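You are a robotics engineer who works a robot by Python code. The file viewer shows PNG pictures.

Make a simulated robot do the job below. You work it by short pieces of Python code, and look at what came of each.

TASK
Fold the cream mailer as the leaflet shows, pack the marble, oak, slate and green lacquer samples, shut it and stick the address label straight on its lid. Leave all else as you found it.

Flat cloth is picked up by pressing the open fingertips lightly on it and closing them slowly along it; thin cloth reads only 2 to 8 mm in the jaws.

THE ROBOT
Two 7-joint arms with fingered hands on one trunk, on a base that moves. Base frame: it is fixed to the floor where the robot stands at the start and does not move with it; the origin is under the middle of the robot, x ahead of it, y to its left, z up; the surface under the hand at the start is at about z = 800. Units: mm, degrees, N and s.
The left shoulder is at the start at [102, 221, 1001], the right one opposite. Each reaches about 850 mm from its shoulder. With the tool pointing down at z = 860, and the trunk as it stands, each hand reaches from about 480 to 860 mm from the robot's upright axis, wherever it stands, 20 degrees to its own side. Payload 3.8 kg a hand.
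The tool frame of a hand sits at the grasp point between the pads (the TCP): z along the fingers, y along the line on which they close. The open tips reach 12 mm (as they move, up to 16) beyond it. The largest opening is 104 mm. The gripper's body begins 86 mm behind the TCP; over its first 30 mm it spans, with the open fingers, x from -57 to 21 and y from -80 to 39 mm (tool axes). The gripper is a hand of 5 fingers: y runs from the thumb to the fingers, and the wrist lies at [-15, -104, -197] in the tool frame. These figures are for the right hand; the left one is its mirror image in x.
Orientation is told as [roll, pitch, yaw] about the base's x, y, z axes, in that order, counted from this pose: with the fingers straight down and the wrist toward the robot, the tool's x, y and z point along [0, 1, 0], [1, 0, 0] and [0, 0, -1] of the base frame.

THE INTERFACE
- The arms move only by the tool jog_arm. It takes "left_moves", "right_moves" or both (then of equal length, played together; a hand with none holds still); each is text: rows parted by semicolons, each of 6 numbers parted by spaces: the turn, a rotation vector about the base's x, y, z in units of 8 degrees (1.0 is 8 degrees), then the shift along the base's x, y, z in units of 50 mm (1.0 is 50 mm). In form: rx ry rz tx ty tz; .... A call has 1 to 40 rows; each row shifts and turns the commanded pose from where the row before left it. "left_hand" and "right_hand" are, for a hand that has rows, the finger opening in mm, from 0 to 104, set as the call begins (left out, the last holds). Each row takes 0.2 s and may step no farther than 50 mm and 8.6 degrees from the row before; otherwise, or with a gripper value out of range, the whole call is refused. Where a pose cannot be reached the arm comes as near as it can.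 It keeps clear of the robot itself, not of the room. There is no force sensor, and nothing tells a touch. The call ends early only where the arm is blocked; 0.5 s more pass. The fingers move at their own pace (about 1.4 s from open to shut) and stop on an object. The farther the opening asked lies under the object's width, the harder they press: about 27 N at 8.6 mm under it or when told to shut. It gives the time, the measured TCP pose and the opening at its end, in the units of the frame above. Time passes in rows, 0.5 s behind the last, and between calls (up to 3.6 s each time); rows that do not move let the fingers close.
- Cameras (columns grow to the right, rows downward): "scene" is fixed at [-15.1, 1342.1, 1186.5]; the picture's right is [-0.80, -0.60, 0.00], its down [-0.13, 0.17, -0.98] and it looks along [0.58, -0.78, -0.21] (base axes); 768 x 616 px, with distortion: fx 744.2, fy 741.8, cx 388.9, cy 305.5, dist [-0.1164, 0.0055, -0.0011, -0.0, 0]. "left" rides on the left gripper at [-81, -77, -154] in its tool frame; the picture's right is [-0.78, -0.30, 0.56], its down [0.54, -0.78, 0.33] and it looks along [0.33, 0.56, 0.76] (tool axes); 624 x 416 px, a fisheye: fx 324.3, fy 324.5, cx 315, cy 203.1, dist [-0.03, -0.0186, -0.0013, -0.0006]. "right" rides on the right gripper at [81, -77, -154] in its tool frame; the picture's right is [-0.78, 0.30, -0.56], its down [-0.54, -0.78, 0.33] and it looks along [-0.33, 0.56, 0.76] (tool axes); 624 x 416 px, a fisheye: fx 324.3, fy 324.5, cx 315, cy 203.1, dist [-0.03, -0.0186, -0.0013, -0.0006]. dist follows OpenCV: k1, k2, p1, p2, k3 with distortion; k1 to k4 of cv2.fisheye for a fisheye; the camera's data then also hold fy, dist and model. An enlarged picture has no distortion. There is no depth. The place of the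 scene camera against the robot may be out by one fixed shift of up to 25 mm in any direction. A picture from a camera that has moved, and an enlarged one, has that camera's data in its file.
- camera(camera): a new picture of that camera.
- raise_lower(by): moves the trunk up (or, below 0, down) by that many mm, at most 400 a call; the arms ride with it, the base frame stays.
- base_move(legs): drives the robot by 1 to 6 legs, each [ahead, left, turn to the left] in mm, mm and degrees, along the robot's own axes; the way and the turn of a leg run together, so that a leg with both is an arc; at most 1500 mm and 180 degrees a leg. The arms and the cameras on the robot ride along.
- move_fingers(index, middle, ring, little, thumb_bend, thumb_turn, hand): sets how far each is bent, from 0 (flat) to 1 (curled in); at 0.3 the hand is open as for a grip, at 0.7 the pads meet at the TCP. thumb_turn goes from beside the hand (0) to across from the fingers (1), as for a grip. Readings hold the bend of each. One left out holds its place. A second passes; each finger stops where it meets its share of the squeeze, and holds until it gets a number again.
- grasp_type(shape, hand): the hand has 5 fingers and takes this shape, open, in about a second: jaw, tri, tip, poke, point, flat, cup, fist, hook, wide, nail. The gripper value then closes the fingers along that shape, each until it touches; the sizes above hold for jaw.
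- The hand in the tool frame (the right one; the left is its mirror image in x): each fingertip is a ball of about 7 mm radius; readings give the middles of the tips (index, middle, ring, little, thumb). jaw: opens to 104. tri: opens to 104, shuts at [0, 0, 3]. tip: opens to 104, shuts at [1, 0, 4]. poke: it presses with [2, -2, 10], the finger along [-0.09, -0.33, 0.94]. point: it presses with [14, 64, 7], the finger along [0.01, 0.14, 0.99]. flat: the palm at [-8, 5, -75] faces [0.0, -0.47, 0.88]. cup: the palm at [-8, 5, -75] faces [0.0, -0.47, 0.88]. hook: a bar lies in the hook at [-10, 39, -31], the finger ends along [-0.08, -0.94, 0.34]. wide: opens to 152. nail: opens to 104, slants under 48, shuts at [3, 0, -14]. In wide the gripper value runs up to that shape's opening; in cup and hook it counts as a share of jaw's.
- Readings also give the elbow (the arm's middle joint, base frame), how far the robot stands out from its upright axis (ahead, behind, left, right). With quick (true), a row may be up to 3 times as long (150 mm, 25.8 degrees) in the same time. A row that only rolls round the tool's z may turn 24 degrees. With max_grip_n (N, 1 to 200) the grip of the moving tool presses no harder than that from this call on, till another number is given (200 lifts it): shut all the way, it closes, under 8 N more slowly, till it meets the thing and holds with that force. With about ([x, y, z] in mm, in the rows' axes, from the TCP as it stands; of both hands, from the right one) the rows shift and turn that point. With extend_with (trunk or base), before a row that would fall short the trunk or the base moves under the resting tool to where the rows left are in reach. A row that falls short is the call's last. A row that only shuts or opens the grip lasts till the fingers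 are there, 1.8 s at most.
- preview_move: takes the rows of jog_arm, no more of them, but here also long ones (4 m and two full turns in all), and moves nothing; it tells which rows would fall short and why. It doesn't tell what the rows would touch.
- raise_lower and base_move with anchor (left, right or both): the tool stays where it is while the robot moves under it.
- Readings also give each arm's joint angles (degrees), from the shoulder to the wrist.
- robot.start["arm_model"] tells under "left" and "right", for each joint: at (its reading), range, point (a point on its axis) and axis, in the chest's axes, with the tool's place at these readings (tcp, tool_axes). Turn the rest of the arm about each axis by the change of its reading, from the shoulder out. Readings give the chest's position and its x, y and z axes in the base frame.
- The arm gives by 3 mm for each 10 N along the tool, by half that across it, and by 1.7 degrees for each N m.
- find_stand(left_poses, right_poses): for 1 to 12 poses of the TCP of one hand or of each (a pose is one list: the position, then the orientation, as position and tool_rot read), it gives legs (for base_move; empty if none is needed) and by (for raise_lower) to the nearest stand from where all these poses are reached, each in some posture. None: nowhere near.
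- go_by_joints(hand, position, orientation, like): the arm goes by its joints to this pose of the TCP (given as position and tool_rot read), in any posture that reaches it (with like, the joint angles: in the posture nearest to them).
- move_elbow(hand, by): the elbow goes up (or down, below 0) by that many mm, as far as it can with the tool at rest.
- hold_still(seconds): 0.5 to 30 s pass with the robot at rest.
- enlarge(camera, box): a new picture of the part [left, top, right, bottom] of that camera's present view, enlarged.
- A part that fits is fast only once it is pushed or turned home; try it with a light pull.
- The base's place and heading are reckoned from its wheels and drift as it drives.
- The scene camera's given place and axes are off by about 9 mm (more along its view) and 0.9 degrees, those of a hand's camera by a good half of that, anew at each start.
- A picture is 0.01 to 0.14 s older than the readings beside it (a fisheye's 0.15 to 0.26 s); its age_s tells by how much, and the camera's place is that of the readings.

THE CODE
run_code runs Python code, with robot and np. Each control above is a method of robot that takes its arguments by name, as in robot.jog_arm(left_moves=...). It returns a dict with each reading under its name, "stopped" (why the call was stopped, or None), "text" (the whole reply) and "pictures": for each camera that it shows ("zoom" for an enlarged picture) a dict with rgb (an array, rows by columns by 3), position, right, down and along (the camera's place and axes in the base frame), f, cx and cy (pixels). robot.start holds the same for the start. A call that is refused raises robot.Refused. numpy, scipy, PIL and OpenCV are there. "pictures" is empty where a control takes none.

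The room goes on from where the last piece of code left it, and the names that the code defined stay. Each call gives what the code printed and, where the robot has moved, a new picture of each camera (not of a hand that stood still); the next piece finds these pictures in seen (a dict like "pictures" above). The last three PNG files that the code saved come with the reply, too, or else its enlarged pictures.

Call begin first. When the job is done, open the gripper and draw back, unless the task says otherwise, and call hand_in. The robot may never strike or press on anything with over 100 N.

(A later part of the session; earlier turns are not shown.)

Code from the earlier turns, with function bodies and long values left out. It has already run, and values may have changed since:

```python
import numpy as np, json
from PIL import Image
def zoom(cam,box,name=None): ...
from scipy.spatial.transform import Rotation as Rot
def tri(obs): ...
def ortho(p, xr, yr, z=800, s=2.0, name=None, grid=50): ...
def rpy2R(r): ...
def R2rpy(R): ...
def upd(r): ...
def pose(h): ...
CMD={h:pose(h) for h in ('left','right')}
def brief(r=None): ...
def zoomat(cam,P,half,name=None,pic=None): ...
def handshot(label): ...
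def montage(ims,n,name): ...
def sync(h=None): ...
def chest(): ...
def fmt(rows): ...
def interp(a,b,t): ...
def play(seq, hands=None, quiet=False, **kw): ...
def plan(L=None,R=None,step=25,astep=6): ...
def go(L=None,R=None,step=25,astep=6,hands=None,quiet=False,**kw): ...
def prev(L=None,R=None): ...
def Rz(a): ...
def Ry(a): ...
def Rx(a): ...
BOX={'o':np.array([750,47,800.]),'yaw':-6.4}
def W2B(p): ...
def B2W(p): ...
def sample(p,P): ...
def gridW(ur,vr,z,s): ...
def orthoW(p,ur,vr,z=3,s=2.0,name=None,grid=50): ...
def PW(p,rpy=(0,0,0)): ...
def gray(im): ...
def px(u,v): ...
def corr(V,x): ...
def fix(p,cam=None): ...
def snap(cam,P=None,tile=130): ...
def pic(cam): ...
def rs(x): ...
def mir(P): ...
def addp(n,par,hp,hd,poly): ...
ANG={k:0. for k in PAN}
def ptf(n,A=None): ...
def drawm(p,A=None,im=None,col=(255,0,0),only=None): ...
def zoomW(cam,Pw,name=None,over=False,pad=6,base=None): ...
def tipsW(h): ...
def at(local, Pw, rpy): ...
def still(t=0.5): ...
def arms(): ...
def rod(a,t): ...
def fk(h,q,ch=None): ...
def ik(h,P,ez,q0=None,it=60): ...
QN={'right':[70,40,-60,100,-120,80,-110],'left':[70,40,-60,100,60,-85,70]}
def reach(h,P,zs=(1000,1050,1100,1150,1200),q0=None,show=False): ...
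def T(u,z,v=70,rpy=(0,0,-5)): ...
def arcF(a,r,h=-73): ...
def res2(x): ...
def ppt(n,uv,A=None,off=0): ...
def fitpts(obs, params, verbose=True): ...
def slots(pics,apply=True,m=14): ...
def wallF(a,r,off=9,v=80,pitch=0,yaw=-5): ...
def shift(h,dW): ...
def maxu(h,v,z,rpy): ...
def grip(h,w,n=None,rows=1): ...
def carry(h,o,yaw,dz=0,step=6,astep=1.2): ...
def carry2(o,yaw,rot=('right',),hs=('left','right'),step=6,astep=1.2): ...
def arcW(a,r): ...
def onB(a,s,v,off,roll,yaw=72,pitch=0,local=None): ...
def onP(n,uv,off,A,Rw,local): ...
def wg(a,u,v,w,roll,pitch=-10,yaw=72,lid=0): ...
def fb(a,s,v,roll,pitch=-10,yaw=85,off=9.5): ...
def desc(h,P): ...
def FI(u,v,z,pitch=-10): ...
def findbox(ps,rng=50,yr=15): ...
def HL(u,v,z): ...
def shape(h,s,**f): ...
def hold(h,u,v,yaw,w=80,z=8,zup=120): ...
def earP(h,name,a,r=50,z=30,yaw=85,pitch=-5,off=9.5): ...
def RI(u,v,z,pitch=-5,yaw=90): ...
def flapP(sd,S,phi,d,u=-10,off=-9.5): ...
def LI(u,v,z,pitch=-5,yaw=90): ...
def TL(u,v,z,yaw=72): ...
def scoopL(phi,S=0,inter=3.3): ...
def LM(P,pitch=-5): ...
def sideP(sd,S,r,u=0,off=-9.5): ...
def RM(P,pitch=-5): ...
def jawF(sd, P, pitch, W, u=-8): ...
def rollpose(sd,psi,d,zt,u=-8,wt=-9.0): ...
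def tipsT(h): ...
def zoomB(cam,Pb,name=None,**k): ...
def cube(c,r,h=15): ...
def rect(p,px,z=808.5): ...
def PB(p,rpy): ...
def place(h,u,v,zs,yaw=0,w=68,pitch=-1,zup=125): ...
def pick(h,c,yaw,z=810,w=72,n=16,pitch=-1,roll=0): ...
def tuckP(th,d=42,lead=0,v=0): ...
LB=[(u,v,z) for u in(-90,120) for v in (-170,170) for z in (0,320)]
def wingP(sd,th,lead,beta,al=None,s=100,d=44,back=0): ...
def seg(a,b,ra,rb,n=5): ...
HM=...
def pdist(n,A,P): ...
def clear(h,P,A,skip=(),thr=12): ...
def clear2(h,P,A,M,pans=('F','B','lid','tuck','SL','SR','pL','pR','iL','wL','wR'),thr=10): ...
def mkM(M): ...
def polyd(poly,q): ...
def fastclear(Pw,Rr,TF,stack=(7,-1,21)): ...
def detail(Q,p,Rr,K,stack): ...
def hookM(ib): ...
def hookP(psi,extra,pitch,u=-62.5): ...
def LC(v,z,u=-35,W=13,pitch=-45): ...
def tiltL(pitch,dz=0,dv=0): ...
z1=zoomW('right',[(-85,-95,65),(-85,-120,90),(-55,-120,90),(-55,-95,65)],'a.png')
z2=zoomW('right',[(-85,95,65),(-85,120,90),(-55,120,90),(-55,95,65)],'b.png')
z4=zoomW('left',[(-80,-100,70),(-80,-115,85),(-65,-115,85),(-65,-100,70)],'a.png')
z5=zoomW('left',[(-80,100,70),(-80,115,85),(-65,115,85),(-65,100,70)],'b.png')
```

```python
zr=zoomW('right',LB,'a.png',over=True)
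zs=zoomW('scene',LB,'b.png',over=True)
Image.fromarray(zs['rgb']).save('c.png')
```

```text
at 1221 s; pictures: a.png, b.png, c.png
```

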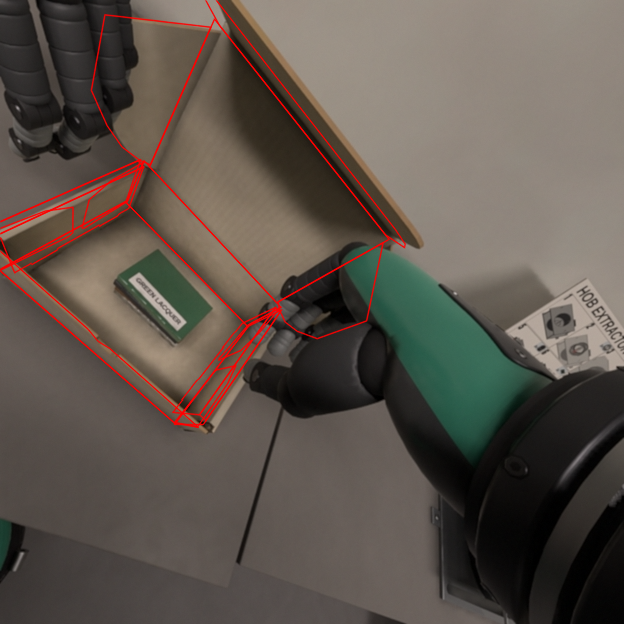

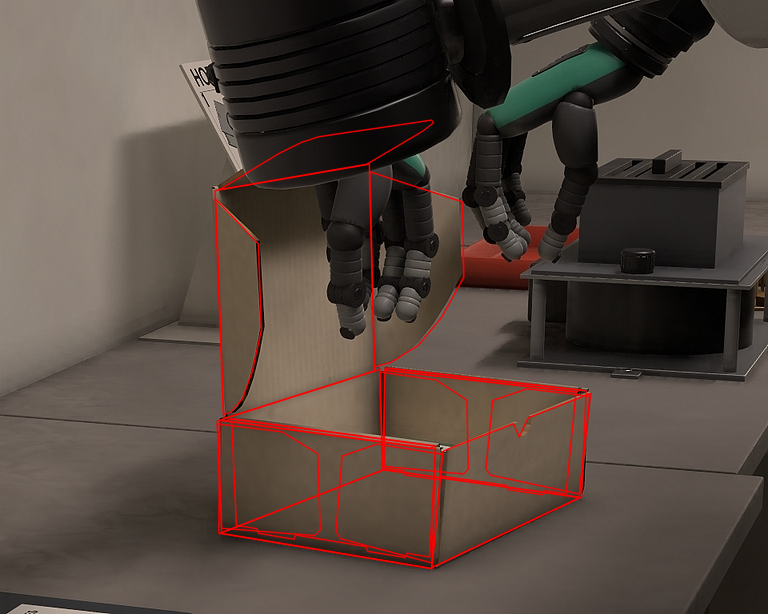

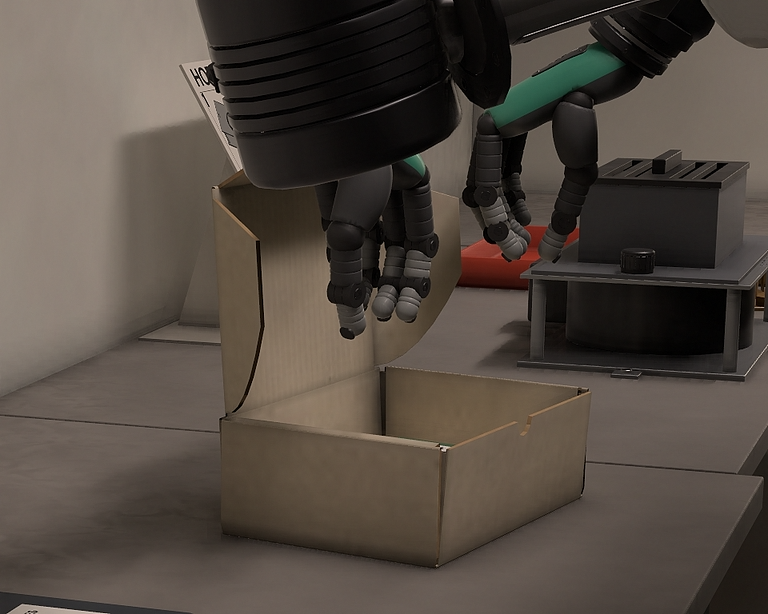

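```python
B0=dict(BOX); A0=dict(ANG)
oR=[(z1,(407,451),'SR',(-78,-189),-1.5),(z1,(349,460),'F',(-152,-111),-1.5),(z2,(308,376),'SL',(-78,189),-1.5),(z2,(305,417),'F',(-152,111),-1.5)]
oL=[(z4,(320,277),'SR',(-78,-189),-1.5),(z4,(353,279),'F',(-152,-111),-1.5),(z5,(389,315),'SL',(-78,189),-1.5),(z5,(410,260),'F',(-152,111),-1.5),(z5,(600,470),'SL',(-78,113),-1.5)]
for o in (oR,oL,oR+oL):
    BOX.update(B0); ANG.update(A0)
    fitpts(o,['F','pose']); print(BOX)
zr=zoomW('right',[(-80,-113,0),(-80,113,0),(80,113,80),(80,-113,80),(-80,-113,80),(-80,113,80)],'a.png',over=True)
zl=zoomW('left',[(-80,-113,0),(-80,113,0),(80,113,80),(80,-113,80),(-80,-113,80),(-80,113,80)],'b.png',over=True)
zs=zoomW('scene',[(-80,-113,0),(-80,113,0),(80,113,80),(80,-113,80),(-80,-113,80),(80,113,0)],'c.png',over=True)
```

```text
{'F': 87.2} pose [-0.8 -8.4  0.6] res [1.7 0.6 1.7 0.7]
{'o': array([704.07793338, -14.69676123, 800.        ]), 'yaw': np.float64(1.1917904550525489)}
{'F': 86.8} pose [-0.2 -1.3  0.7] res [0.3 0.9 0.5 0.8 0.6]
{'o': array([704.65264045,  -7.5151403 , 800.        ]), 'yaw': np.float64(1.2516588691896282)}
{'F': 86.8} pose [-0.2 -5.   0.6] res [5.  3.9 1.4 2.4 2.3 3.  3.7 2.5 3.2]
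{'o': array([704.63319596, -11.26494173, 800.        ]), 'yaw': np.float64(1.1531200877617929)}
at 1221 s; pictures: a.png, b.png, c.png
```

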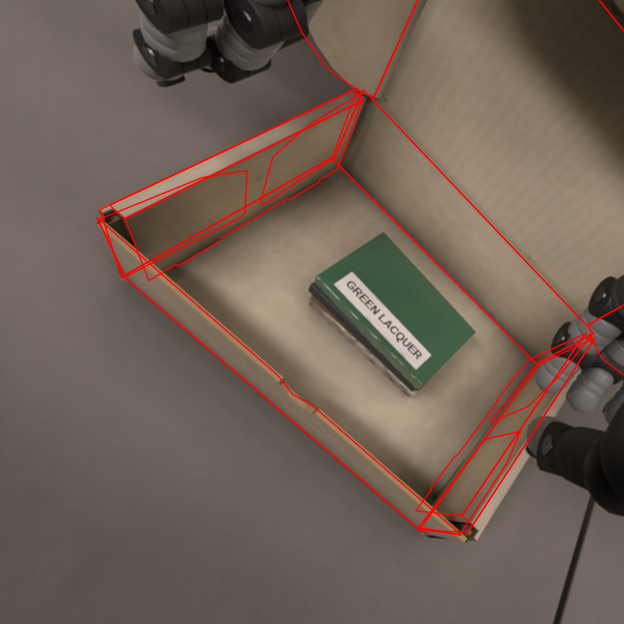

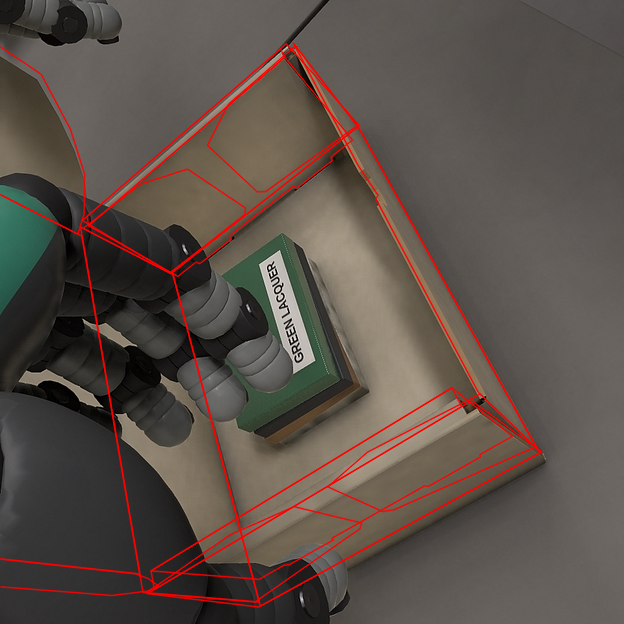

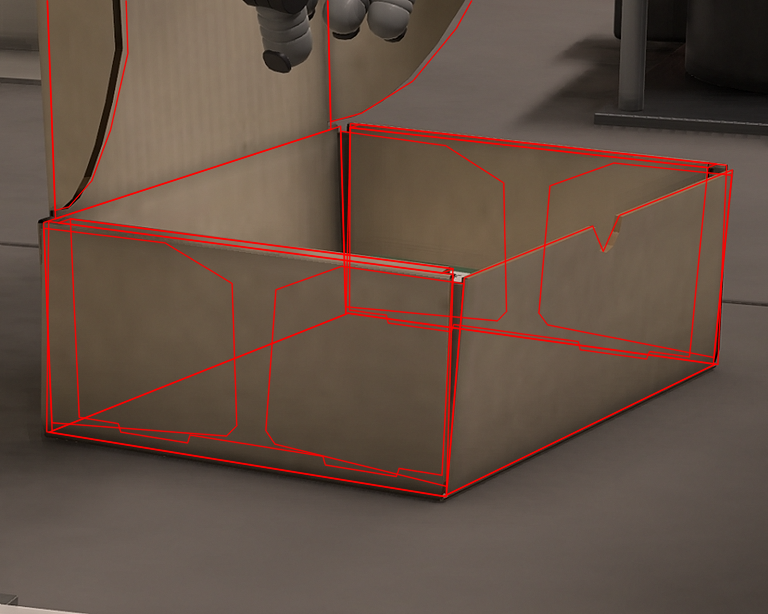

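```python
ANG.update(F=87,B=87,lid=0)
print(QN)
def lidA(al,Bw=None,**k):
    A=dict(ANG); 
    A['B']=Bw if Bw is not None else ANG['B']
    A['lid']=180-A['B']-al; A.update(k); return A
def lidframe(A):
    Rm,t=ptf('lid',A); O=ppt('lid',(152,0),A); return O,Rm[:,0],np.array([0,1.,0]),-Rm[:,2]
def cornerP(sd,al,th,beta,s=100,d=35,nI=10,w=38,out=0,Bw=None,dn=0,ds=0):
    sg=1 if sd=='L' else -1; A=lidA(al,Bw); A['w'+sd]=th
    O,es,ev,en=lidframe(A); t=np.radians(th); ev=ev*sg
    ed=np.cos(t)*ev-np.sin(t)*en; eo=np.sin(t)*ev+np.cos(t)*en
    T=O+s*es+103*ev+d*ed+9*eo; L=w+15; Dn=nI-(T-O)@en; Dv=np.sqrt(L*L-Dn*Dn)
    y=(Dn*en-Dv*ev)/L; din=-(Dv*en+Dn*ev)/L; b=np.radians(beta)
    z=-es*np.cos(b)+din*np.sin(b); Rw=np.c_[np.cross(y,z),y,z]; R=Rz(BOX['yaw'])@Rw
    return (W2B(T+out*ev+dn*en+ds*es)-R@np.array([0,-L/2,2.5]),R),A
def hmodel(h,w):
    # spheres of the jaw shape at opening w (right hand axes)
    o=w/2; S={}
    def chain(pts,rs): 
        out=[]
        for i in range(len(pts)-1):
            for f in np.linspace(0,1,4): out.append((np.array(pts[i])*(1-f)+np.array(pts[i+1])*f,rs[i]*(1-f)+rs[i+1]*f))
        return out
    for k,x,dz in (('idx',6,0),('mid',-11,0),('ring',-27,-4),('lit',-42,-17)):
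        S[k]=chain([(x,7+o,4+dz),(x,19+o*.85,-12+dz),(x,34+o*.45,-37+dz*.7),(x,25,-82)],[7.5,9,10,12])
    S['thumb']=chain([(0,-8-o,3),(0,-19-o*.85,-16),(0,-33-o*.45,-48),(0,-40,-95)],[7.5,9,13,19])
    for k in ('palm','wrist','cam'): S[k]=HM[k]
    return S
def clearJ(h,P,A,w,thr=8):
    global HM
    H0=HM; HM=hmodel(h,w)
    try: return clear(h,P,A,thr=thr)
    finally: HM=H0
for sd,h in (('L','left'),('R','right')):
  for beta in (0,20,40,60):
    for al,th in ((93,58),(93,98),(63,98),(33,95)):
        P,A=cornerP(sd,al,th,beta); print(sd,beta,al,th,np.round(P[0]),clearJ(h,P,A,38),end=' '); reach(h,P,q0=QN[h])
```

```text
{'right': [70, 40, -60, 100, -120, 80, -110], 'left': [70, 40, -60, 100, 60, -85, 70]}
L 0 93 58 [781. 100. 979.] {'idx-lid': -4, 'idx-tuck': 1, 'thumb-wL': 0} l  1000:j2/17 1050:j6/33 1100:j6/43 1150:j4/53 1200:j4/53
L 0 93 98 [776.  84. 979.] {'idx-lid': -2, 'idx-tuck': 4, 'mid-lid': 6, 'thumb-wL': 0, 'thumb-tuck': 0} l  1000:j6/21 1050:j6/30 1100:j6/38 1150:j6/47 1200:j4/48
L 0 63 98 [726.  83. 962.] {'idx-lid': -2, 'idx-tuck': 4, 'mid-lid': 6, 'thumb-wL': 0, 'thumb-tuck': 0} l  1000:j4/22 1050:j4/22 1100:j4/22 1150:j4/22 1200:j4/22
L 0 33 95 [691.  84. 921.] {'idx-lid': -2, 'idx-tuck': 4, 'mid-lid': 6, 'thumb-wL': 0, 'thumb-tuck': 2} l  1000:j4/26 1050:j4/26 1100:j4/26 1150:j3/17 1200:j3/5
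L 20 93 58 [782. 100. 979.] {'idx-lid': -4, 'thumb-wL': 0} l  1000:x15 1050:j6/31 1100:j6/44 1150:j6/55 1200:j5/51
L 20 93 98 [776.  85. 979.] {'idx-lid': -3, 'mid-lid': 5, 'thumb-wL': 0} l  1000:j6/25 1050:j6/40 1100:j6/51 1150:j4/53 1200:j4/52
L 20 63 98 [726.  84. 962.] {'idx-lid': -3, 'mid-lid': 5, 'thumb-wL': 0} l  1000:j4/24 1050:j4/24 1100:j4/24 1150:j4/24 1200:j4/24
L 20 33 95 [691.  85. 922.] {'idx-lid': -3, 'mid-lid': 6, 'thumb-wL': 0} l  1000:j4/22 1050:j4/22 1100:j4/22 1150:j4/22 1200:j3/8
L 40 93 58 [782. 101. 978.] {'idx-lid': -4, 'mid-lid': 6, 'thumb-wL': 0} l  1000:x17 1050:j6/26 1100:j6/42 1150:j5/39 1200:j5/15
L 40 93 98 [777.  85. 979.] {'idx-lid': -2, 'mid-lid': 4, 'thumb-wL': 0} l  1000:j6/31 1050:j6/50 1100:j4/59 1150:j5/56 1200:j5/38
L 40 63 98 [727.  84. 962.] {'idx-lid': -2, 'mid-lid': 4, 'thumb-wL': 0} l  1000:j4/32 1050:j4/32 1100:j4/32 1150:j4/32 1200:j4/32
L 40 33 95 [692.  85. 922.] {'idx-lid': -2, 'mid-lid': 4, 'thumb-wL': 0} l  1000:j4/27 1050:j4/27 1100:j4/27 1150:j4/27 1200:j3/11
L 60 93 58 [783. 101. 978.] {'idx-lid': -3, 'mid-lid': 4, 'mid-wL': 8, 'thumb-wL': 0} l  1000:x18 1050:j6/17 1100:j6/35 1150:j5/6 1200:j5/-33
L 60 93 98 [777.  86. 978.] {'idx-lid': -2, 'mid-lid': 3, 'thumb-wL': 0} l  1000:j2/37 1050:j2/55 1100:j5/38 1150:j5/14 1200:j5/-13
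L 60 63 98 [727.  85. 961.] {'idx-lid': -2, 'mid-lid': 3, 'thumb-wL': 0} l  1000:j4/45 1050:j4/45 1100:j5/31 1150:j5/-7 1200:j5/-51
L 60 33 95 [692.  86. 922.] {'idx-lid': -2, 'mid-lid': 3, 'thumb-wL': 0} l  1000:j4/39 1050:j4/39 1100:j4/39 1150:j3/37 1200:j7/-18
R 0 93 58 [ 786. -119.  979.] {'idx-lid': -4, 'idx-tuck': 1, 'thumb-wR': 0} r  1000:x23 1050:j7/-44 1100:j7/-36 1150:j7/-35 1200:j7/-36
R 0 93 98 [ 780. -104.  979.] {'idx-lid': -2, 'idx-tuck': 4, 'mid-lid': 6, 'thumb-wR': 0, 'thumb-tuck': 0} r  1000:x9 1050:j7/-16 1100:j7/-8 1150:j7/-4 1200:j7/-2
R 0 63 98 [ 729. -105.  962.] {'idx-lid': -2, 'idx-tuck': 4, 'mid-lid': 6, 'thumb-wR': 0, 'thumb-tuck': 0} r  1000:j7/-12 1050:j7/1 1100:j5/14 1150:j5/9 1200:j5/0
R 0 33 95 [ 695. -107.  921.] {'idx-lid': -2, 'idx-tuck': 4, 'mid-lid': 6, 'thumb-wR': 0, 'thumb-tuck': 2} r  1000:j5/-87 1050:j5/-90 1100:j5/-87 1150:j5/-82 1200:j5/-76
R 20 93 58 [ 786. -119.  979.] {'idx-lid': -4, 'thumb-wR': 0} r  1000:x23 1050:x13 1100:j7/-43 1150:j7/-43 1200:j7/-48
R 20 93 98 [ 780. -104.  979.] {'idx-lid': -3, 'mid-lid': 5, 'thumb-wR': 0} r  1000:x15 1050:j7/-20 1100:j7/-15 1150:j7/-15 1200:j7/-18
R 20 63 98 [ 730. -105.  962.] {'idx-lid': -3, 'mid-lid': 5, 'thumb-wR': 0} r  1000:j7/-27 1050:j7/-21 1100:j7/-16 1150:j7/-12 1200:j7/-10
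R 20 33 95 [ 695. -108.  922.] {'idx-lid': -3, 'mid-lid': 6, 'thumb-wR': 0} r  1000:j7/-91 1050:j5/-22 1100:j5/-132 1150:j5/-113 1200:j5/-102
R 40 93 58 [ 787. -120.  978.] {'idx-lid': -4, 'mid-lid': 6, 'thumb-wR': 0} r  1000:x33 1050:x19 1100:x11 1150:x8 1200:x8
R 40 93 98 [ 781. -105.  979.] {'idx-lid': -2, 'mid-lid': 4, 'thumb-wR': 0} r  1000:x22 1050:j7/-26 1100:j7/-21 1150:j7/-25 1200:j7/-34
R 40 63 98 [ 730. -106.  962.] {'idx-lid': -2, 'mid-lid': 4, 'thumb-wR': 0} r  1000:j7/-36 1050:j7/-38 1100:j7/-43 1150:j7/-53 1200:j7/-71
R 40 33 95 [ 695. -108.  922.] {'idx-lid': -2, 'mid-lid': 4, 'thumb-wR': 0} r  1000:j7/-87 1050:j7/-102 1100:j7/-125 1150:j5/11 1200:j7/14
R 60 93 58 [ 787. -120.  978.] {'idx-lid': -3, 'mid-lid': 4, 'mid-wR': 8, 'thumb-wR': 0} r  1000:x38 1050:x35 1100:x36 1150:x33 1200:x31
R 60 93 98 [ 781. -105.  978.] {'idx-lid': -2, 'mid-lid': 3, 'thumb-wR': 0} r  1000:x14 1050:x9 1100:j7/-28 1150:j7/-36 1200:j7/-54
R 60 63 98 [ 731. -106.  961.] {'idx-lid': -2, 'mid-lid': 3, 'thumb-wR': 0} r  1000:j7/-41 1050:j7/-46 1100:j7/-55 1150:j7/-67 1200:j7/-81
R 60 33 95 [ 696. -109.  922.] {'idx-lid': -2, 'mid-lid': 3, 'thumb-wR': 0} r  1000:j7/-82 1050:j7/-93 1100:j7/-107 1150:j7/-121 1200:j7/-135
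at 1221 s; pictures: none, as the robot has not moved
```

```python
for sd,h in (('R','right'),):
  for beta in (15,30,45):
    for al,th in ((93,58),(93,98),(63,98),(33,95)):
        P,A=cornerP(sd,al,th,beta,nI=12.5,w=40); print(sd,beta,al,th,np.round(P[0]),clearJ(h,P,A,40),end=' '); reach(h,P,show=True)
def rpyof(R):
    R0=rpy2R((0,0,0)); return np.round(Rot.from_matrix(R@R0.T).as_euler('xyz',degrees=True),1)
for sd in 'LR':
    for al,th in ((93,58),(93,98),(63,98),(33,95)):
        P,A=cornerP(sd,al,th,30,nI=12.5,w=40); h='left' if sd=='L' else 'right'; m=1 if sd=='R' else -1
        print(sd,al,th,rpyof(P[1]),'wrist',np.round(B2W(P[0]+P[1]@[-15*m,-104,-197])),'cam',np.round(B2W(P[0]+P[1]@[81*m,-77,-154])))
```

```text
R 15 93 58 [ 787. -119.  979.] {'idx-lid': -1, 'thumb-wR': 0} r  1000:x32 1050:x9 1100:j6/28[ 63  24 -33  59  76 -87 -32] 1150:j6/41 1200:j5/40
R 15 93 98 [ 781. -104.  979.] {'idx-lid': 0, 'mid-lid': 8, 'thumb-wR': 0} r  1000:x16 1050:j6/29 1100:j6/42[ 60  35 -45  78  76 -72  -3] 1150:j6/53 1200:j3/56
R 15 63 98 [ 731. -105.  962.] {'idx-lid': 0, 'mid-lid': 8, 'thumb-wR': 0} r  1000:j4/32 1050:j4/32 1100:j4/32[ 41  60 -48 111  63 -32   4] 1150:j4/32 1200:j4/32
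R 15 33 95 [ 695. -108.  923.] {'idx-lid': 0, 'thumb-wR': 0} r  1000:j4/30 1050:j4/30 1100:j4/30[ 26  67 -58 114 -93 -19 135] 1150:j4/30 1200:j3/10
R 30 93 58 [ 788. -119.  979.] {'idx-lid': -1, 'thumb-wR': 0} r  1000:x30 1050:x13 1100:x2[  66    6    3   38   47 -102  -41] 1150:j6/27 1200:j5/14
R 30 93 98 [ 782. -105.  979.] {'idx-lid': 0, 'mid-lid': 7, 'thumb-wR': 0} r  1000:x20 1050:j6/23 1100:j6/40[ 61  33 -43  66  90 -74  -8] 1150:j6/52 1200:j5/33
R 30 63 98 [ 731. -106.  962.] {'idx-lid': 0, 'mid-lid': 7, 'thumb-wR': 0} r  1000:j4/43 1050:j4/43 1100:j4/43[ 43  58 -48 100  99 -34 -22] 1150:j4/43 1200:j5/24
R 30 33 95 [ 696. -108.  923.] {'idx-lid': 0, 'mid-lid': 7, 'thumb-wR': 0} r  1000:j4/37 1050:j5/13 1100:j4/38[ 28  66 -54 106  20  17  33] 1150:j4/38 1200:j3/14
R 45 93 58 [ 788. -120.  978.] {'idx-lid': -1, 'thumb-wR': 0} r  1000:x32 1050:x21 1100:x13[  71    9    4   24   54 -102  -38] 1150:x12 1200:x12
R 45 93 98 [ 782. -105.  979.] {'idx-lid': 1, 'mid-lid': 6, 'thumb-wR': 0} r  1000:x17 1050:j6/16 1100:j6/36[ 62  29 -41  52 102 -78 -13] 1150:j5/33 1200:j5/4
R 45 63 98 [ 732. -106.  962.] {'idx-lid': 1, 'mid-lid': 6, 'thumb-wR': 0} r  1000:j6/46 1050:j5/55 1100:j5/37[ 48  55 -53  87 126 -44 -39] 1150:j5/16 1200:j5/-9
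R 45 33 95 [ 696. -109.  923.] {'idx-lid': 0, 'mid-lid': 6, 'thumb-wR': 0} r  1000:j5/40 1050:j5/16 1100:j5/-12[  37   63  -60   95  176  -33 -113] 1150:j5/-40 1200:j5/-65
L 93 58 [-32.2   2.  -46. ] wrist [100. 262. 341.] cam [ 43. 171. 355.]
L 93 98 [-31.4   2.6 -27.2] wrist [ 45. 243. 344.] cam [ 20. 138. 356.]
L 63 98 [-16.4 -23.6 -30. ] wrist [-84. 243. 290.] cam [-112.  138.  288.]
L 33 95 [  6.7 -47.2 -44.2] wrist [-168.  245.  180.] cam [-191.  140.  164.]
R 93 58 [32.2  2.  48.3] wrist [ 100. -262.  341.] cam [  43. -171.  355.]
R 93 98 [31.4  2.6 29.5] wrist [  45. -243.  344.] cam [  20. -138.  356.]
R 63 98 [ 16.4 -23.6  32.3] wrist [ -84. -243.  290.] cam [-112. -138.  288.]
R 33 95 [ -6.7 -47.2  46.5] wrist [-168. -245.  180.] cam [-191. -140.  164.]
at 1221 s; pictures: none, as the robot has not moved
```

```python
def cornerP(sd,al,th,beta,s=100,d=35,nI=12.5,w=42,out=0,Bw=None,dn=0,ds=0,Ds=0):
    sg=1 if sd=='L' else -1; A=lidA(al,Bw); A['w'+sd]=th
    O,es,ev,en=lidframe(A); t=np.radians(th); ev=ev*sg
    ed=np.cos(t)*ev-np.sin(t)*en; eo=np.sin(t)*ev+np.cos(t)*en
    T=O+s*es+103*ev+d*ed+9*eo; L=w+15; Dn=nI-(T-O)@en; Dv=np.sqrt(L*L-Dn*Dn-Ds*Ds)
    y=(Dn*en-Dv*ev+Ds*es)/L; z0=-es-(-es@y)*y; z0/=np.linalg.norm(z0); din=np.cross(y,z0); din*=np.sign(-din@ev); b=np.radians(beta)
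    z=z0*np.cos(b)+din*np.sin(b); Rw=np.c_[np.cross(y,z),y,z]; R=Rz(BOX['yaw'])@Rw
    return (W2B(T+out*ev+dn*en+ds*es)-R@np.array([0,-L/2,2.5]),R),A
def j6s(h,P,zs=(950,1000,1050,1100,1150)):
    s=''
    for ez in zs:
        q,e,m,pts=ik(h,P,ez); s+=' %d:%s'%(ez,('x' if e>2 or abs(pts[3,2]-ez)>15 else 'q6=%d,j%d/%d'%(q[5],m.argmin()+1,m.min())))
    print(s)
for sd,h in (('R','right'),('L','left')):
  for beta in (15,30):
    for al,th,Ds in ((93,58,12),(93,98,10),(63,98,-10),(33,95,-28)):
        P,A=cornerP(sd,al,th,beta,w=46,Ds=Ds); print(sd,beta,al,th,rpyof(P[1]),clearJ(h,P,A,46),end=' '); j6s(h,P)
```

```text
R 15 93 58 [17.4 -9.5 52. ] {'idx-lid': -2, 'idx-tuck': 7, 'thumb-wR': 0}  950:x 1000:x 1050:q6=-99,j6/15 1100:q6=-78,j6/36 1150:q6=-66,j6/48
R 15 93 98 [16.8 -7.  37.3] {'idx-lid': -1, 'thumb-wR': 0}  950:x 1000:x 1050:q6=-78,j6/36 1100:q6=-64,j6/50 1150:q6=-53,j5/60
R 15 63 98 [ -1.  -12.4  38. ] {'idx-lid': -1, 'thumb-wR': 0, 'thumb-tuck': 7}  950:x 1000:q6=-69,j4/37 1050:q6=-57,j4/37 1100:q6=-47,j4/37 1150:q6=-38,j4/37
R 15 33 95 [-10.  -24.3  27.7] {'idx-lid': 0, 'mid-lid': 6, 'thumb-wR': 0, 'thumb-tuck': 2, 'thumb-lid': 4}  950:q6=-50,j4/24 1000:q6=-42,j4/24 1050:q6=-36,j4/24 1100:q6=-33,j4/24 1150:q6=-31,j4/24
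R 30 93 58 [32.4 -9.5 52. ] {'idx-lid': -2, 'thumb-wR': 0}  950:x 1000:x 1050:x 1100:q6=-101,j6/13 1150:q6=-83,j6/31
R 30 93 98 [31.8 -7.  37.3] {'idx-lid': -1, 'thumb-wR': 0}  950:x 1000:x 1050:q6=-88,j6/26 1100:q6=-71,j6/43 1150:q6=-60,j5/41
R 30 63 98 [ 14.  -12.4  38. ] {'idx-lid': 0, 'mid-lid': 7, 'thumb-wR': 0}  950:x 1000:q6=-76,j6/38 1050:q6=-61,j4/48 1100:q6=-50,j4/48 1150:q6=-40,j4/48
R 30 33 95 [  5.  -24.3  27.7] {'idx-lid': 1, 'mid-lid': 4, 'mid-wR': 7, 'thumb-wR': 0}  950:q6=-57,j4/31 1000:q6=-42,j4/31 1050:q6=-31,j4/31 1100:q6=-22,j4/31 1150:q6=-14,j4/31
L 15 93 58 [-17.4  -9.5 -49.7] {'idx-lid': -2, 'idx-tuck': 7, 'thumb-wL': 0}  950:x 1000:q6=-88,j6/26 1050:q6=-68,j6/46 1100:q6=-56,j4/56 1150:q6=-45,j4/56
L 15 93 98 [-16.8  -7.  -35. ] {'idx-lid': -1, 'thumb-wL': 0}  950:x 1000:q6=-78,j6/36 1050:q6=-65,j4/48 1100:q6=-55,j4/48 1150:q6=-45,j4/48
L 15 63 98 [  1.  -12.4 -35.7] {'idx-lid': -1, 'thumb-wL': 0, 'thumb-tuck': 7}  950:q6=-78,j2/28 1000:q6=-70,j4/29 1050:q6=-63,j4/29 1100:q6=-58,j4/29 1150:q6=-52,j4/29
L 15 33 95 [ 10.  -24.3 -25.4] {'idx-lid': 0, 'mid-lid': 6, 'thumb-wL': 0, 'thumb-tuck': 2, 'thumb-lid': 4}  950:q6=-62,j4/22 1000:q6=-66,j4/22 1050:q6=-68,j4/22 1100:q6=-69,j4/22 1150:q6=-69,j4/22
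L 30 93 58 [-32.4  -9.5 -49.7] {'idx-lid': -2, 'thumb-wL': 0}  950:x 1000:x 1050:q6=-73,j6/41 1100:q6=-59,j6/55 1150:q6=-50,j5/41
L 30 93 98 [-31.8  -7.  -35. ] {'idx-lid': -1, 'thumb-wL': 0}  950:x 1000:q6=-77,j2/36 1050:q6=-60,j6/54 1100:q6=-48,j4/55 1150:q6=-38,j4/55
L 30 63 98 [-14.  -12.4 -35.7] {'idx-lid': 0, 'mid-lid': 7, 'thumb-wL': 0}  950:q6=-79,j2/26 1000:q6=-64,j4/33 1050:q6=-54,j4/33 1100:q6=-45,j4/33 1150:q6=-37,j4/33
L 30 33 95 [ -5.  -24.3 -25.4] {'idx-lid': 1, 'mid-lid': 4, 'mid-wL': 7, 'thumb-wL': 0}  950:q6=-53,j4/22 1000:q6=-51,j4/22 1050:q6=-50,j4/22 1100:q6=-49,j4/22 1150:q6=-49,j4/22
at 1221 s; pictures: none, as the robot has not moved
```

```python
WC=44
def CP(sd,al,th,**k):
    Ds=np.interp(al,[33,93],[-24,8]); return cornerP(sd,al,th,20,w=WC,Ds=Ds,**k)
sync('left'); sync('right')
L=[(CMD['left'][0]+[0,70,10],CMD['left'][1]),CP('L',93,58,out=85,dn=-70)[0],CP('L',93,58,out=70,dn=4)[0]]
R=[(CMD['right'][0]+[0,-80,10],CMD['right'][1]),CP('R',93,58,out=85,dn=-70)[0],CP('R',93,58,out=70,dn=4)[0]]
seq=plan(L,R,20,5)
for h in seq:
    print(h,[clearJ(h,P,ANG,WC,thr=25) for P in seq[h] if clearJ(h,P,ANG,WC,thr=25)])
print(prev(L,R)[:600])
```

```text
left [{'mid-wL': 25}, {'idx-wL': 25, 'mid-wL': 22}, {'idx-wL': 20, 'mid-wL': 22}, {'idx-wL': 16, 'mid-wL': 23}, {'idx-wL': 14}, {'idx-wL': 15}, {'idx-wL': 22}]
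right [{'lit-wR': 25}, {'idx-wR': 25}, {'idx-wR': 21}, {'idx-wR': 18, 'mid-wR': 24}, {'idx-wR': 16, 'mid-wR': 23}, {'idx-wR': 15, 'mid-wR': 24}, {'idx-wR': 15}, {'idx-wR': 17}, {'idx-wR': 21}, {'idx-wR': 22}]
PREV 7 every row is in reach
left fingertips at the last pose, as now bent (base frame): [[798.0, 143.0, 985.0], [811.0, 153.0, 978.0], [824.0, 164.0, 976.0], [839.0, 173.0, 982.0], [766.0, 189.0, 978.0]]
right fingertips at the last pose, as now bent (base frame): [[795.0, -173.0, 983.0], [807.0, -182.0, 977.0], [822.0, -192.0, 974.0], [837.0, -203.0, 980.0], [784.0, -195.0, 979.0]]
every row is in reach
left fingertips at the last pose, as now bent (base frame): [[798.0, 143.0, 985.0], [811.0, 153.0, 978.0], [824.0, 164.0, 976.0], [839.0, 173.0, 982.0], [766.0, 189.0, 978.0]]
right fingertips at the last pose, as now bent (base frame): [[795.0, -173.0, 983.0], [807.0, -182.0, 977.0], [822.0, -192.0, 974.0], [837.0, -203.0, 980.0], [784.0, -195.0, 979.0]]
at 1221 s; pictures: scene
```

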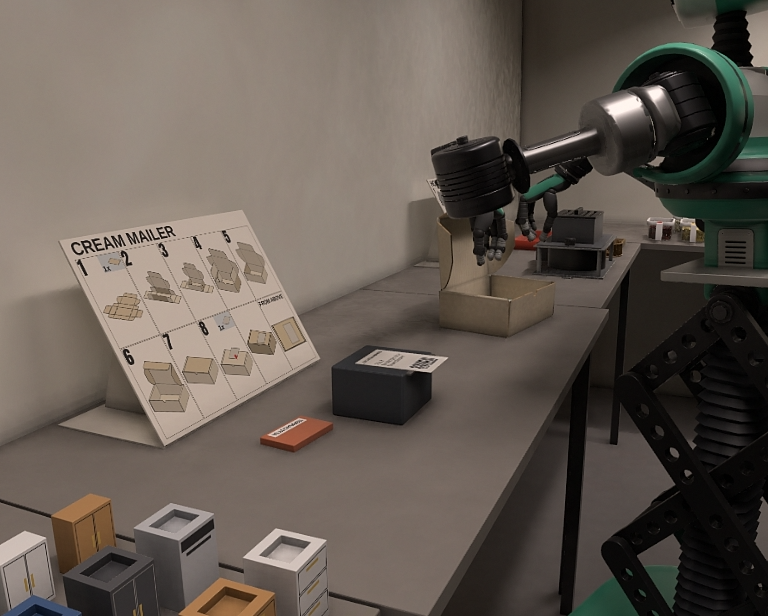

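```python
go(L,R,20,5,hands={'left':WC,'right':WC}); still(1.0); arms()
ZL=[(20,90,70),(100,150,70),(20,150,240),(100,90,240)]
ZR=[(a,-b,c) for a,b,c in ZL]
zl=zoomW('left',LB,'a.png',over=True); zr=zoomW('right',LB,'b.png',over=True); zs=zoomW('scene',LB,'c.png',over=True)
```

```text
t=1225.0 stop=None
 l p=[785.6, 168.4, 983.2] rot=[-22.2, -5.8, -48.7] w=44.3 err=[-0.2  0.5  0.5] aerr=[ 0.1 -0.   0.1]
 r p=[794.2, -186.5, 983.0] rot=[22.4, -5.8, 51.0] w=43.4 err=[1.3 0.5 0.3] aerr=[-0.   0.1 -0.1]
left elbow [492.7, 490.7, 1139.0] q [67.9, 48.5, -64.2, 82.5, 104.5, -56.5, -15.1]
right elbow [467.7, -262.7, 1131.5] q [69.1, 24.2, -28.9, 37.4, 83.9, -91.3, -50.4]
at 1226 s; pictures: scene, right, left, a.png, b.png, c.png
```

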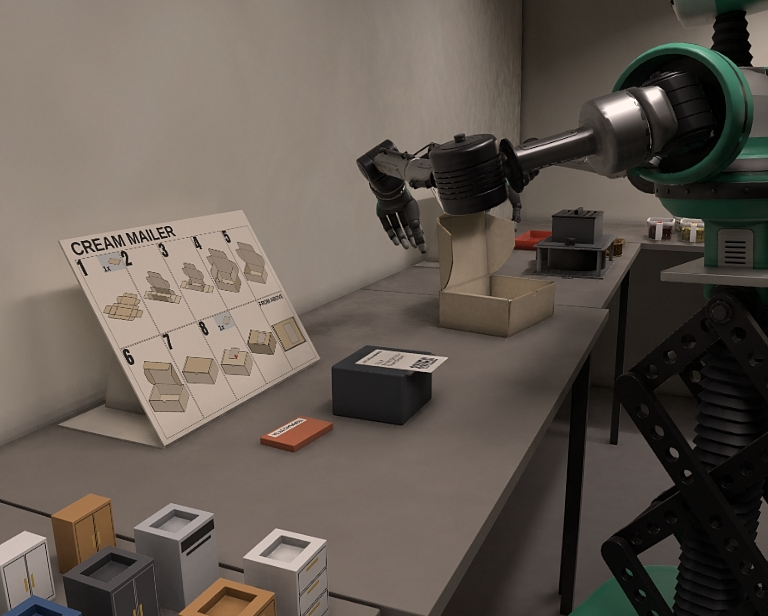

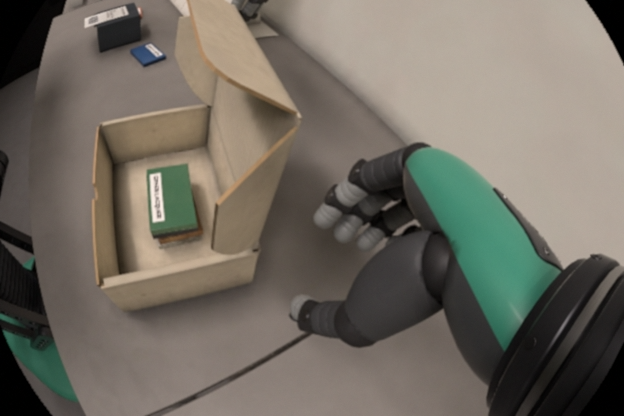

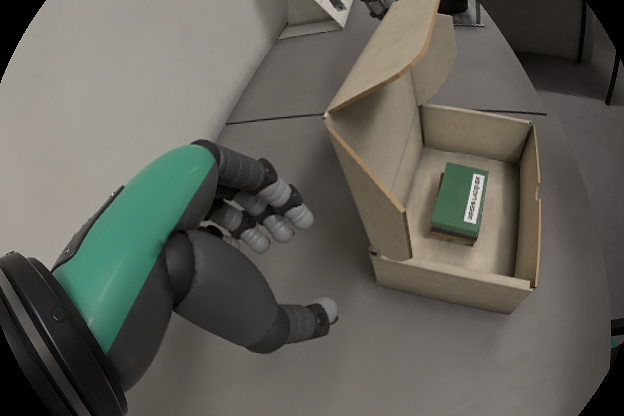

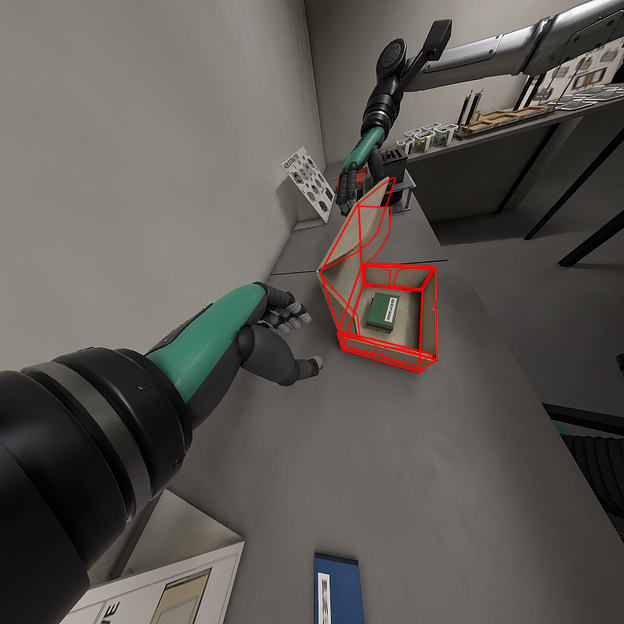

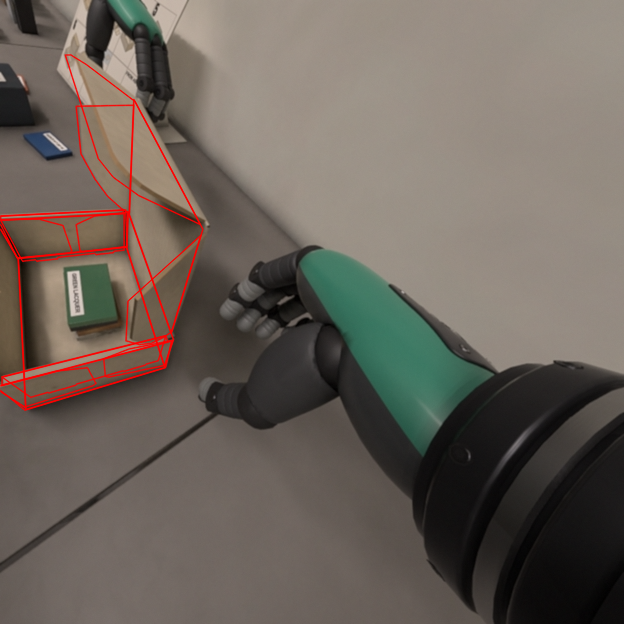

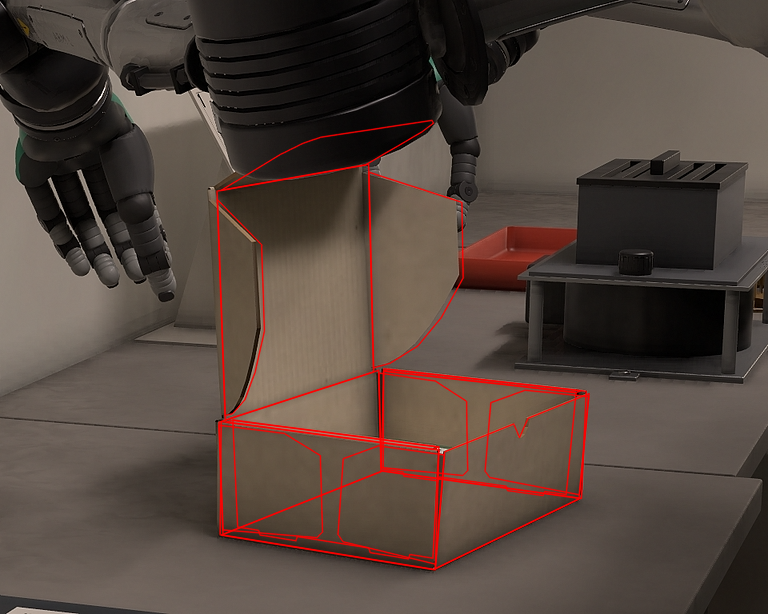

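```python
zl=fix(zoom('left',[300,85,550,335]),'left'); Image.fromarray(zl['rgb']).save('a.png')
zr=fix(zoom('right',[80,85,320,325]),'right'); Image.fromarray(zr['rgb']).save('b.png')
```

```text
at 1226 s; pictures: a.png, b.png
```

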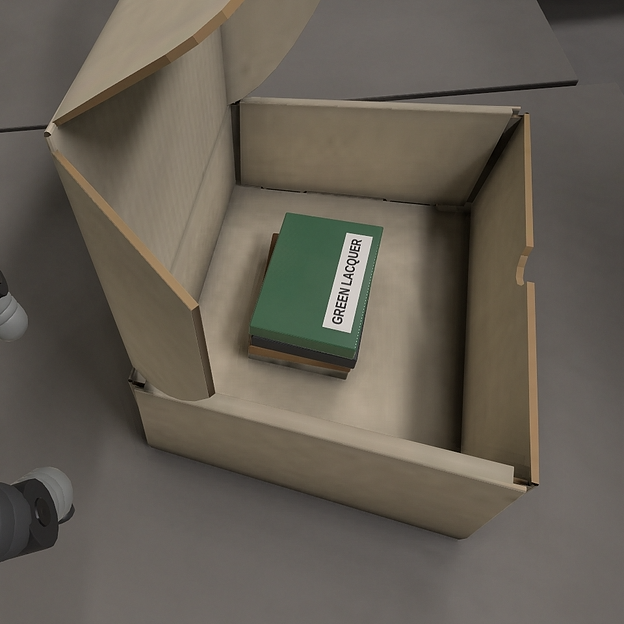

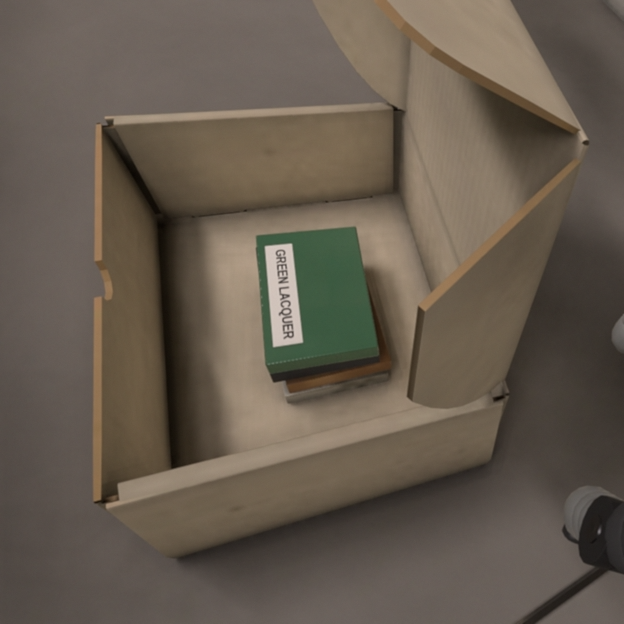

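```python
B0=dict(BOX); A0=dict(ANG)
oL=[(zl,(526,490),'SL',(-78,189),-1.5),(zl,(463,540),'SL',(-78,113),-1.5),(zl,(148,446),'SL',(78,113),-1.5),(zl,(131,387),'SL',(78,189),-1.5),(zl,(535,483),'F',(-152,111)),(zl,(527,114),'F',(-152,-111)),(zl,(520,107),'SR',(-78,-189),-1.5),
    (zl,(49,134),'lid',(301.5,103)),(zl,(194,307),'wL',(272,168)),(zl,(212,394),'wL',(218,168))]
oR=[(zr,(108,508),'SR',(-78,-189),-1.5),(zr,(176,558),'SR',(-78,-113),-1.5),(zr,(490,462),'SR',(78,-113),-1.5),(zr,(505,399),'SR',(78,-189),-1.5),(zr,(97,500),'F',(-152,-111)),(zr,(99,126),'F',(-152,111)),(zr,(106,117),'SL',(-78,189),-1.5),
    (zr,(585,141),'lid',(301.5,-103)),(zr,(422,309),'wR',(272,-168)),(zr,(410,398),'wR',(218,-168))]
FIT={}
for k,o,w in (('L',oL,'wL'),('R',oR,'wR')):
    BOX.update(B0); ANG.update(A0)
    fitpts(o,['F','lid',w,'pose']); print(BOX); FIT[k]=(dict(BOX),dict(ANG))
BOX.update(B0); ANG.update(A0)
fitpts(oL+oR,['F','lid','wL','wR','pose']); print(BOX)
```

```text
{'F': 86.4, 'lid': -1.5, 'wL': 54.8} pose [0.3 2.  0. ] res [0.6 0.7 0.2 1.4 0.7 0.7 0.2 0.5 0.3 0.2]
{'o': array([704.90987773,  -9.25997527, 800.        ]), 'yaw': np.float64(1.155369463746158)}
{'F': 86.2, 'lid': -1.0, 'wR': 60.0} pose [1.5 1.2 0.4] res [0.6 1.2 1.  0.9 1.1 2.1 0.7 0.8 0.5 0.4]
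{'o': array([706.15403127, -10.00369948, 800.        ]), 'yaw': np.float64(1.5128384481727644)}
{'F': 86.1, 'lid': -1.3, 'wL': 54.6, 'wR': 59.6} pose [1.1 1.7 0.2] res [1.1 1.1 0.4 1.1 0.1 1.5 1.6 0.5 0.3 0.3 0.7 1.9 0.6 1.  0.8 2.5 1.  0.7
 0.7 0.3]
{'o': array([705.71279388,  -9.56940096, 800.        ]), 'yaw': np.float64(1.4000923475814853)}
at 1226 s; pictures: none, as the robot has not moved
```

```python
al0=94.3
L=[CP('L',al0,55,out=25,dn=3)[0],CP('L',al0,55,out=3,dn=2)[0]]
R=[CP('R',al0,55,out=25,dn=3)[0],CP('R',al0,55,out=3,dn=2)[0]]
go(L,R,10,4,quiet=True)
ths=np.arange(58,98.1,4)
L=[CP('L',al0-(t-58)/40*1.5,t,dn=1.0)[0] for t in ths]; R=[CP('R',al0-(t-58)/40*1.5,t,dn=1.0)[0] for t in ths]
go(L,R,3,3); still(0.8); brief()
print(np.round(tipsW('left')[[0,4]],1),np.round(tipsW('right')[[0,4]],1))
A=lidA(93,wL=98,wR=98)
for c,f in (('left','a.png'),('right','b.png')):
    p=snap(c); Image.fromarray(drawm(p,A,only=['lid','wL','wR','SL','SR'])).resize((936,624)).save(f)
```

```text
t=1231.4 stop=None
 l p=[778.4, 85.8, 983.4] rot=[-21.4, -5.2, -32.7] w=42.8 err=[-0.7  2.   0.3] aerr=[ 0.2  0.  -0.2]
 r p=[784.9, -99.4, 984.4] rot=[21.8, -5.2, 35.5] w=43.4 err=[ 1.3 -0.2  1.3] aerr=[0.1 0.3 0.2]
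t=1232.2 stop=None
 l p=[778.5, 85.7, 983.0] rot=[-21.5, -5.2, -32.6] w=44.5 err=[-0.6  1.9 -0.1] aerr=[ 0.2  0.1 -0.1]
 r p=[785.1, -99.1, 982.4] rot=[21.8, -5.2, 35.5] w=44.9 err=[ 1.5  0.1 -0.7] aerr=[0.1 0.3 0.2]
[[ 95.3  71.1 184.1]
 [ 49.  108.5 177.3]] [[  97.5  -69.5  183.8]
 [  52.  -106.7  177.1]]
at 1232 s; pictures: scene, right, left, a.png, b.png
```

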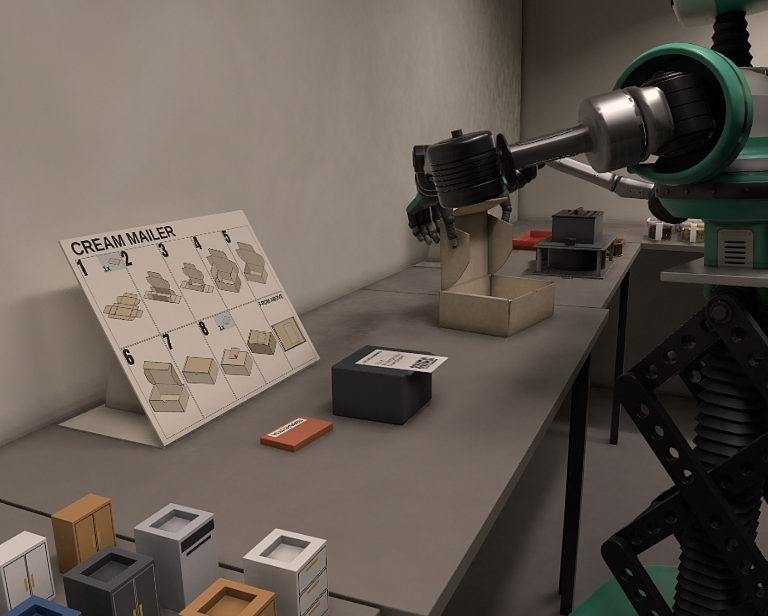

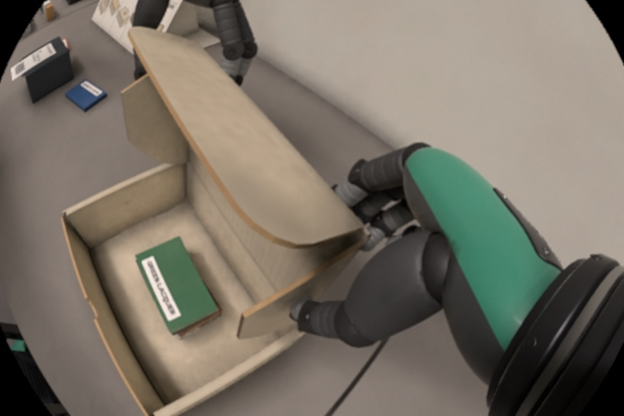

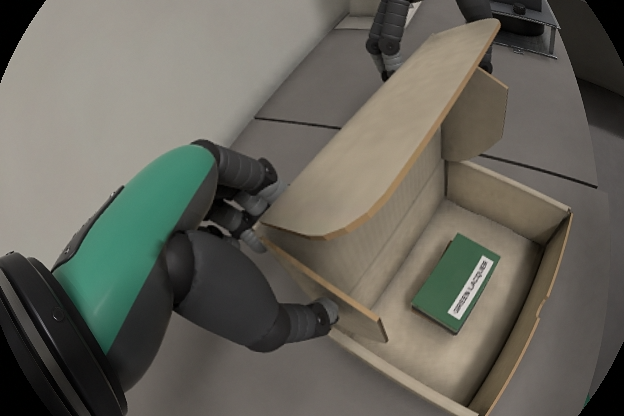

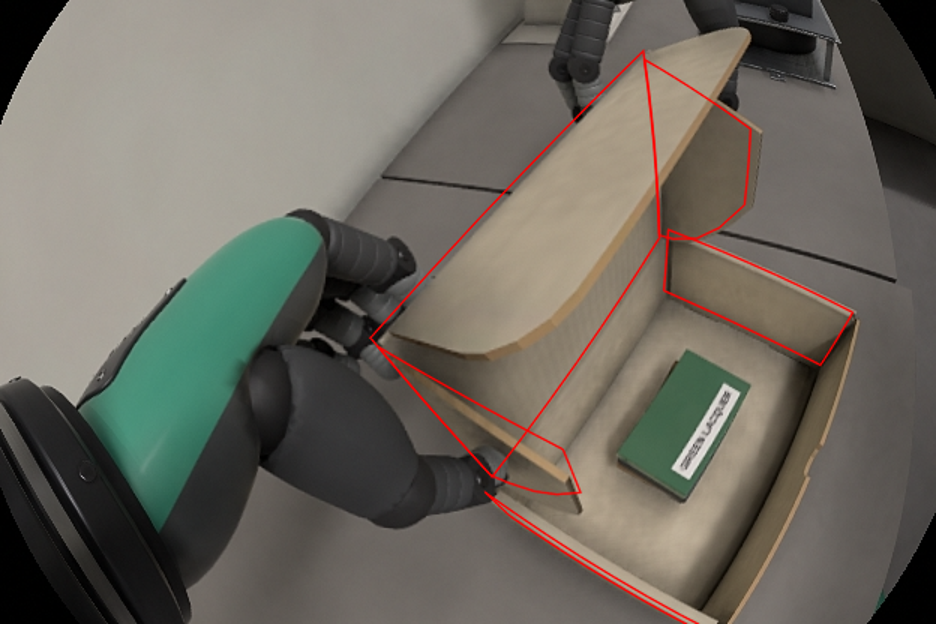

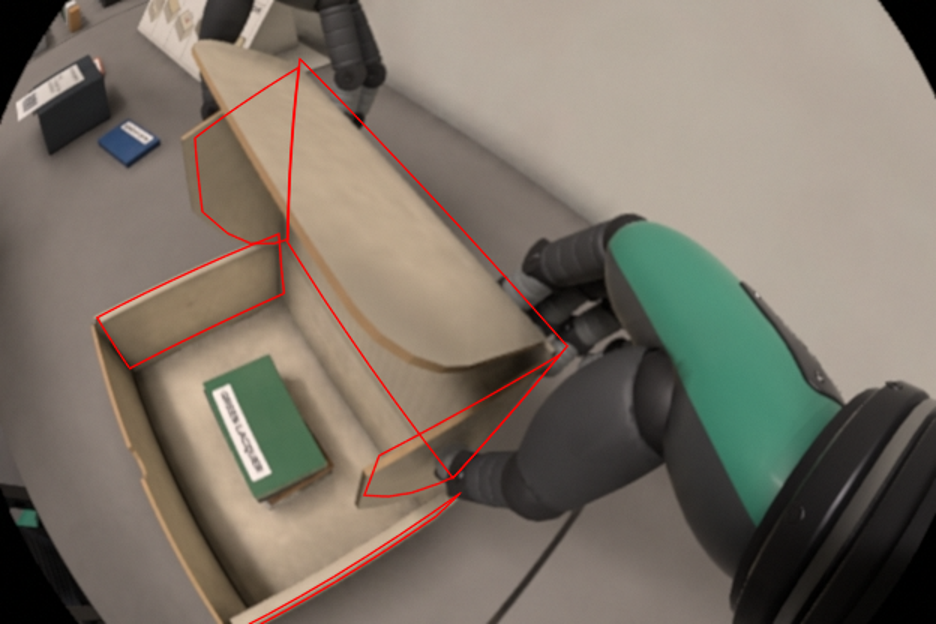

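```python
pl=snap('left'); pr=snap('right')
oL=[(pl,(257,228),'lid',(301.5,103)),(pl,(379.5,320),'wL',(272,168)),(pl,(386.5,341),'wL',(218,168)),(pl,(507,90),'wR',(272,-168)),(pl,(571,210),'SR',(-78,-189),-1.5)]
oR=[(pr,(366,231),'lid',(301.5,-103)),(pr,(243,315),'wR',(272,-168)),(pr,(238.5,337),'wR',(218,-168)),(pr,(122,93),'wL',(272,168)),(pr,(63,211),'SL',(-78,189),-1.5)]
B0=dict(BOX); ANG.update(wL=92,wR=92)
fitpts(oL+oR,['lid','wL','wR','pose']); print(BOX); BOX.update(B0)
fitpts(oL+oR,['lid','wL','wR'])
```

```text
{'lid': 1.8, 'wL': 93.0, 'wR': 95.6} pose [-2.4  0.9 -0.2] res [2.2 1.1 0.3 1.2 1.8 2.5 0.3 0.7 1.3 1.2]
{'o': array([703.31016037,  -8.7144075 , 800.        ]), 'yaw': np.float64(1.1928121340159588)}
{'lid': 2.8, 'wL': 92.2, 'wR': 96.2} pose  res [1.6 0.6 0.5 0.3 4.8 3.  0.4 0.9 1.  1.5]
at 1232 s; pictures: none, as the robot has not moved
```

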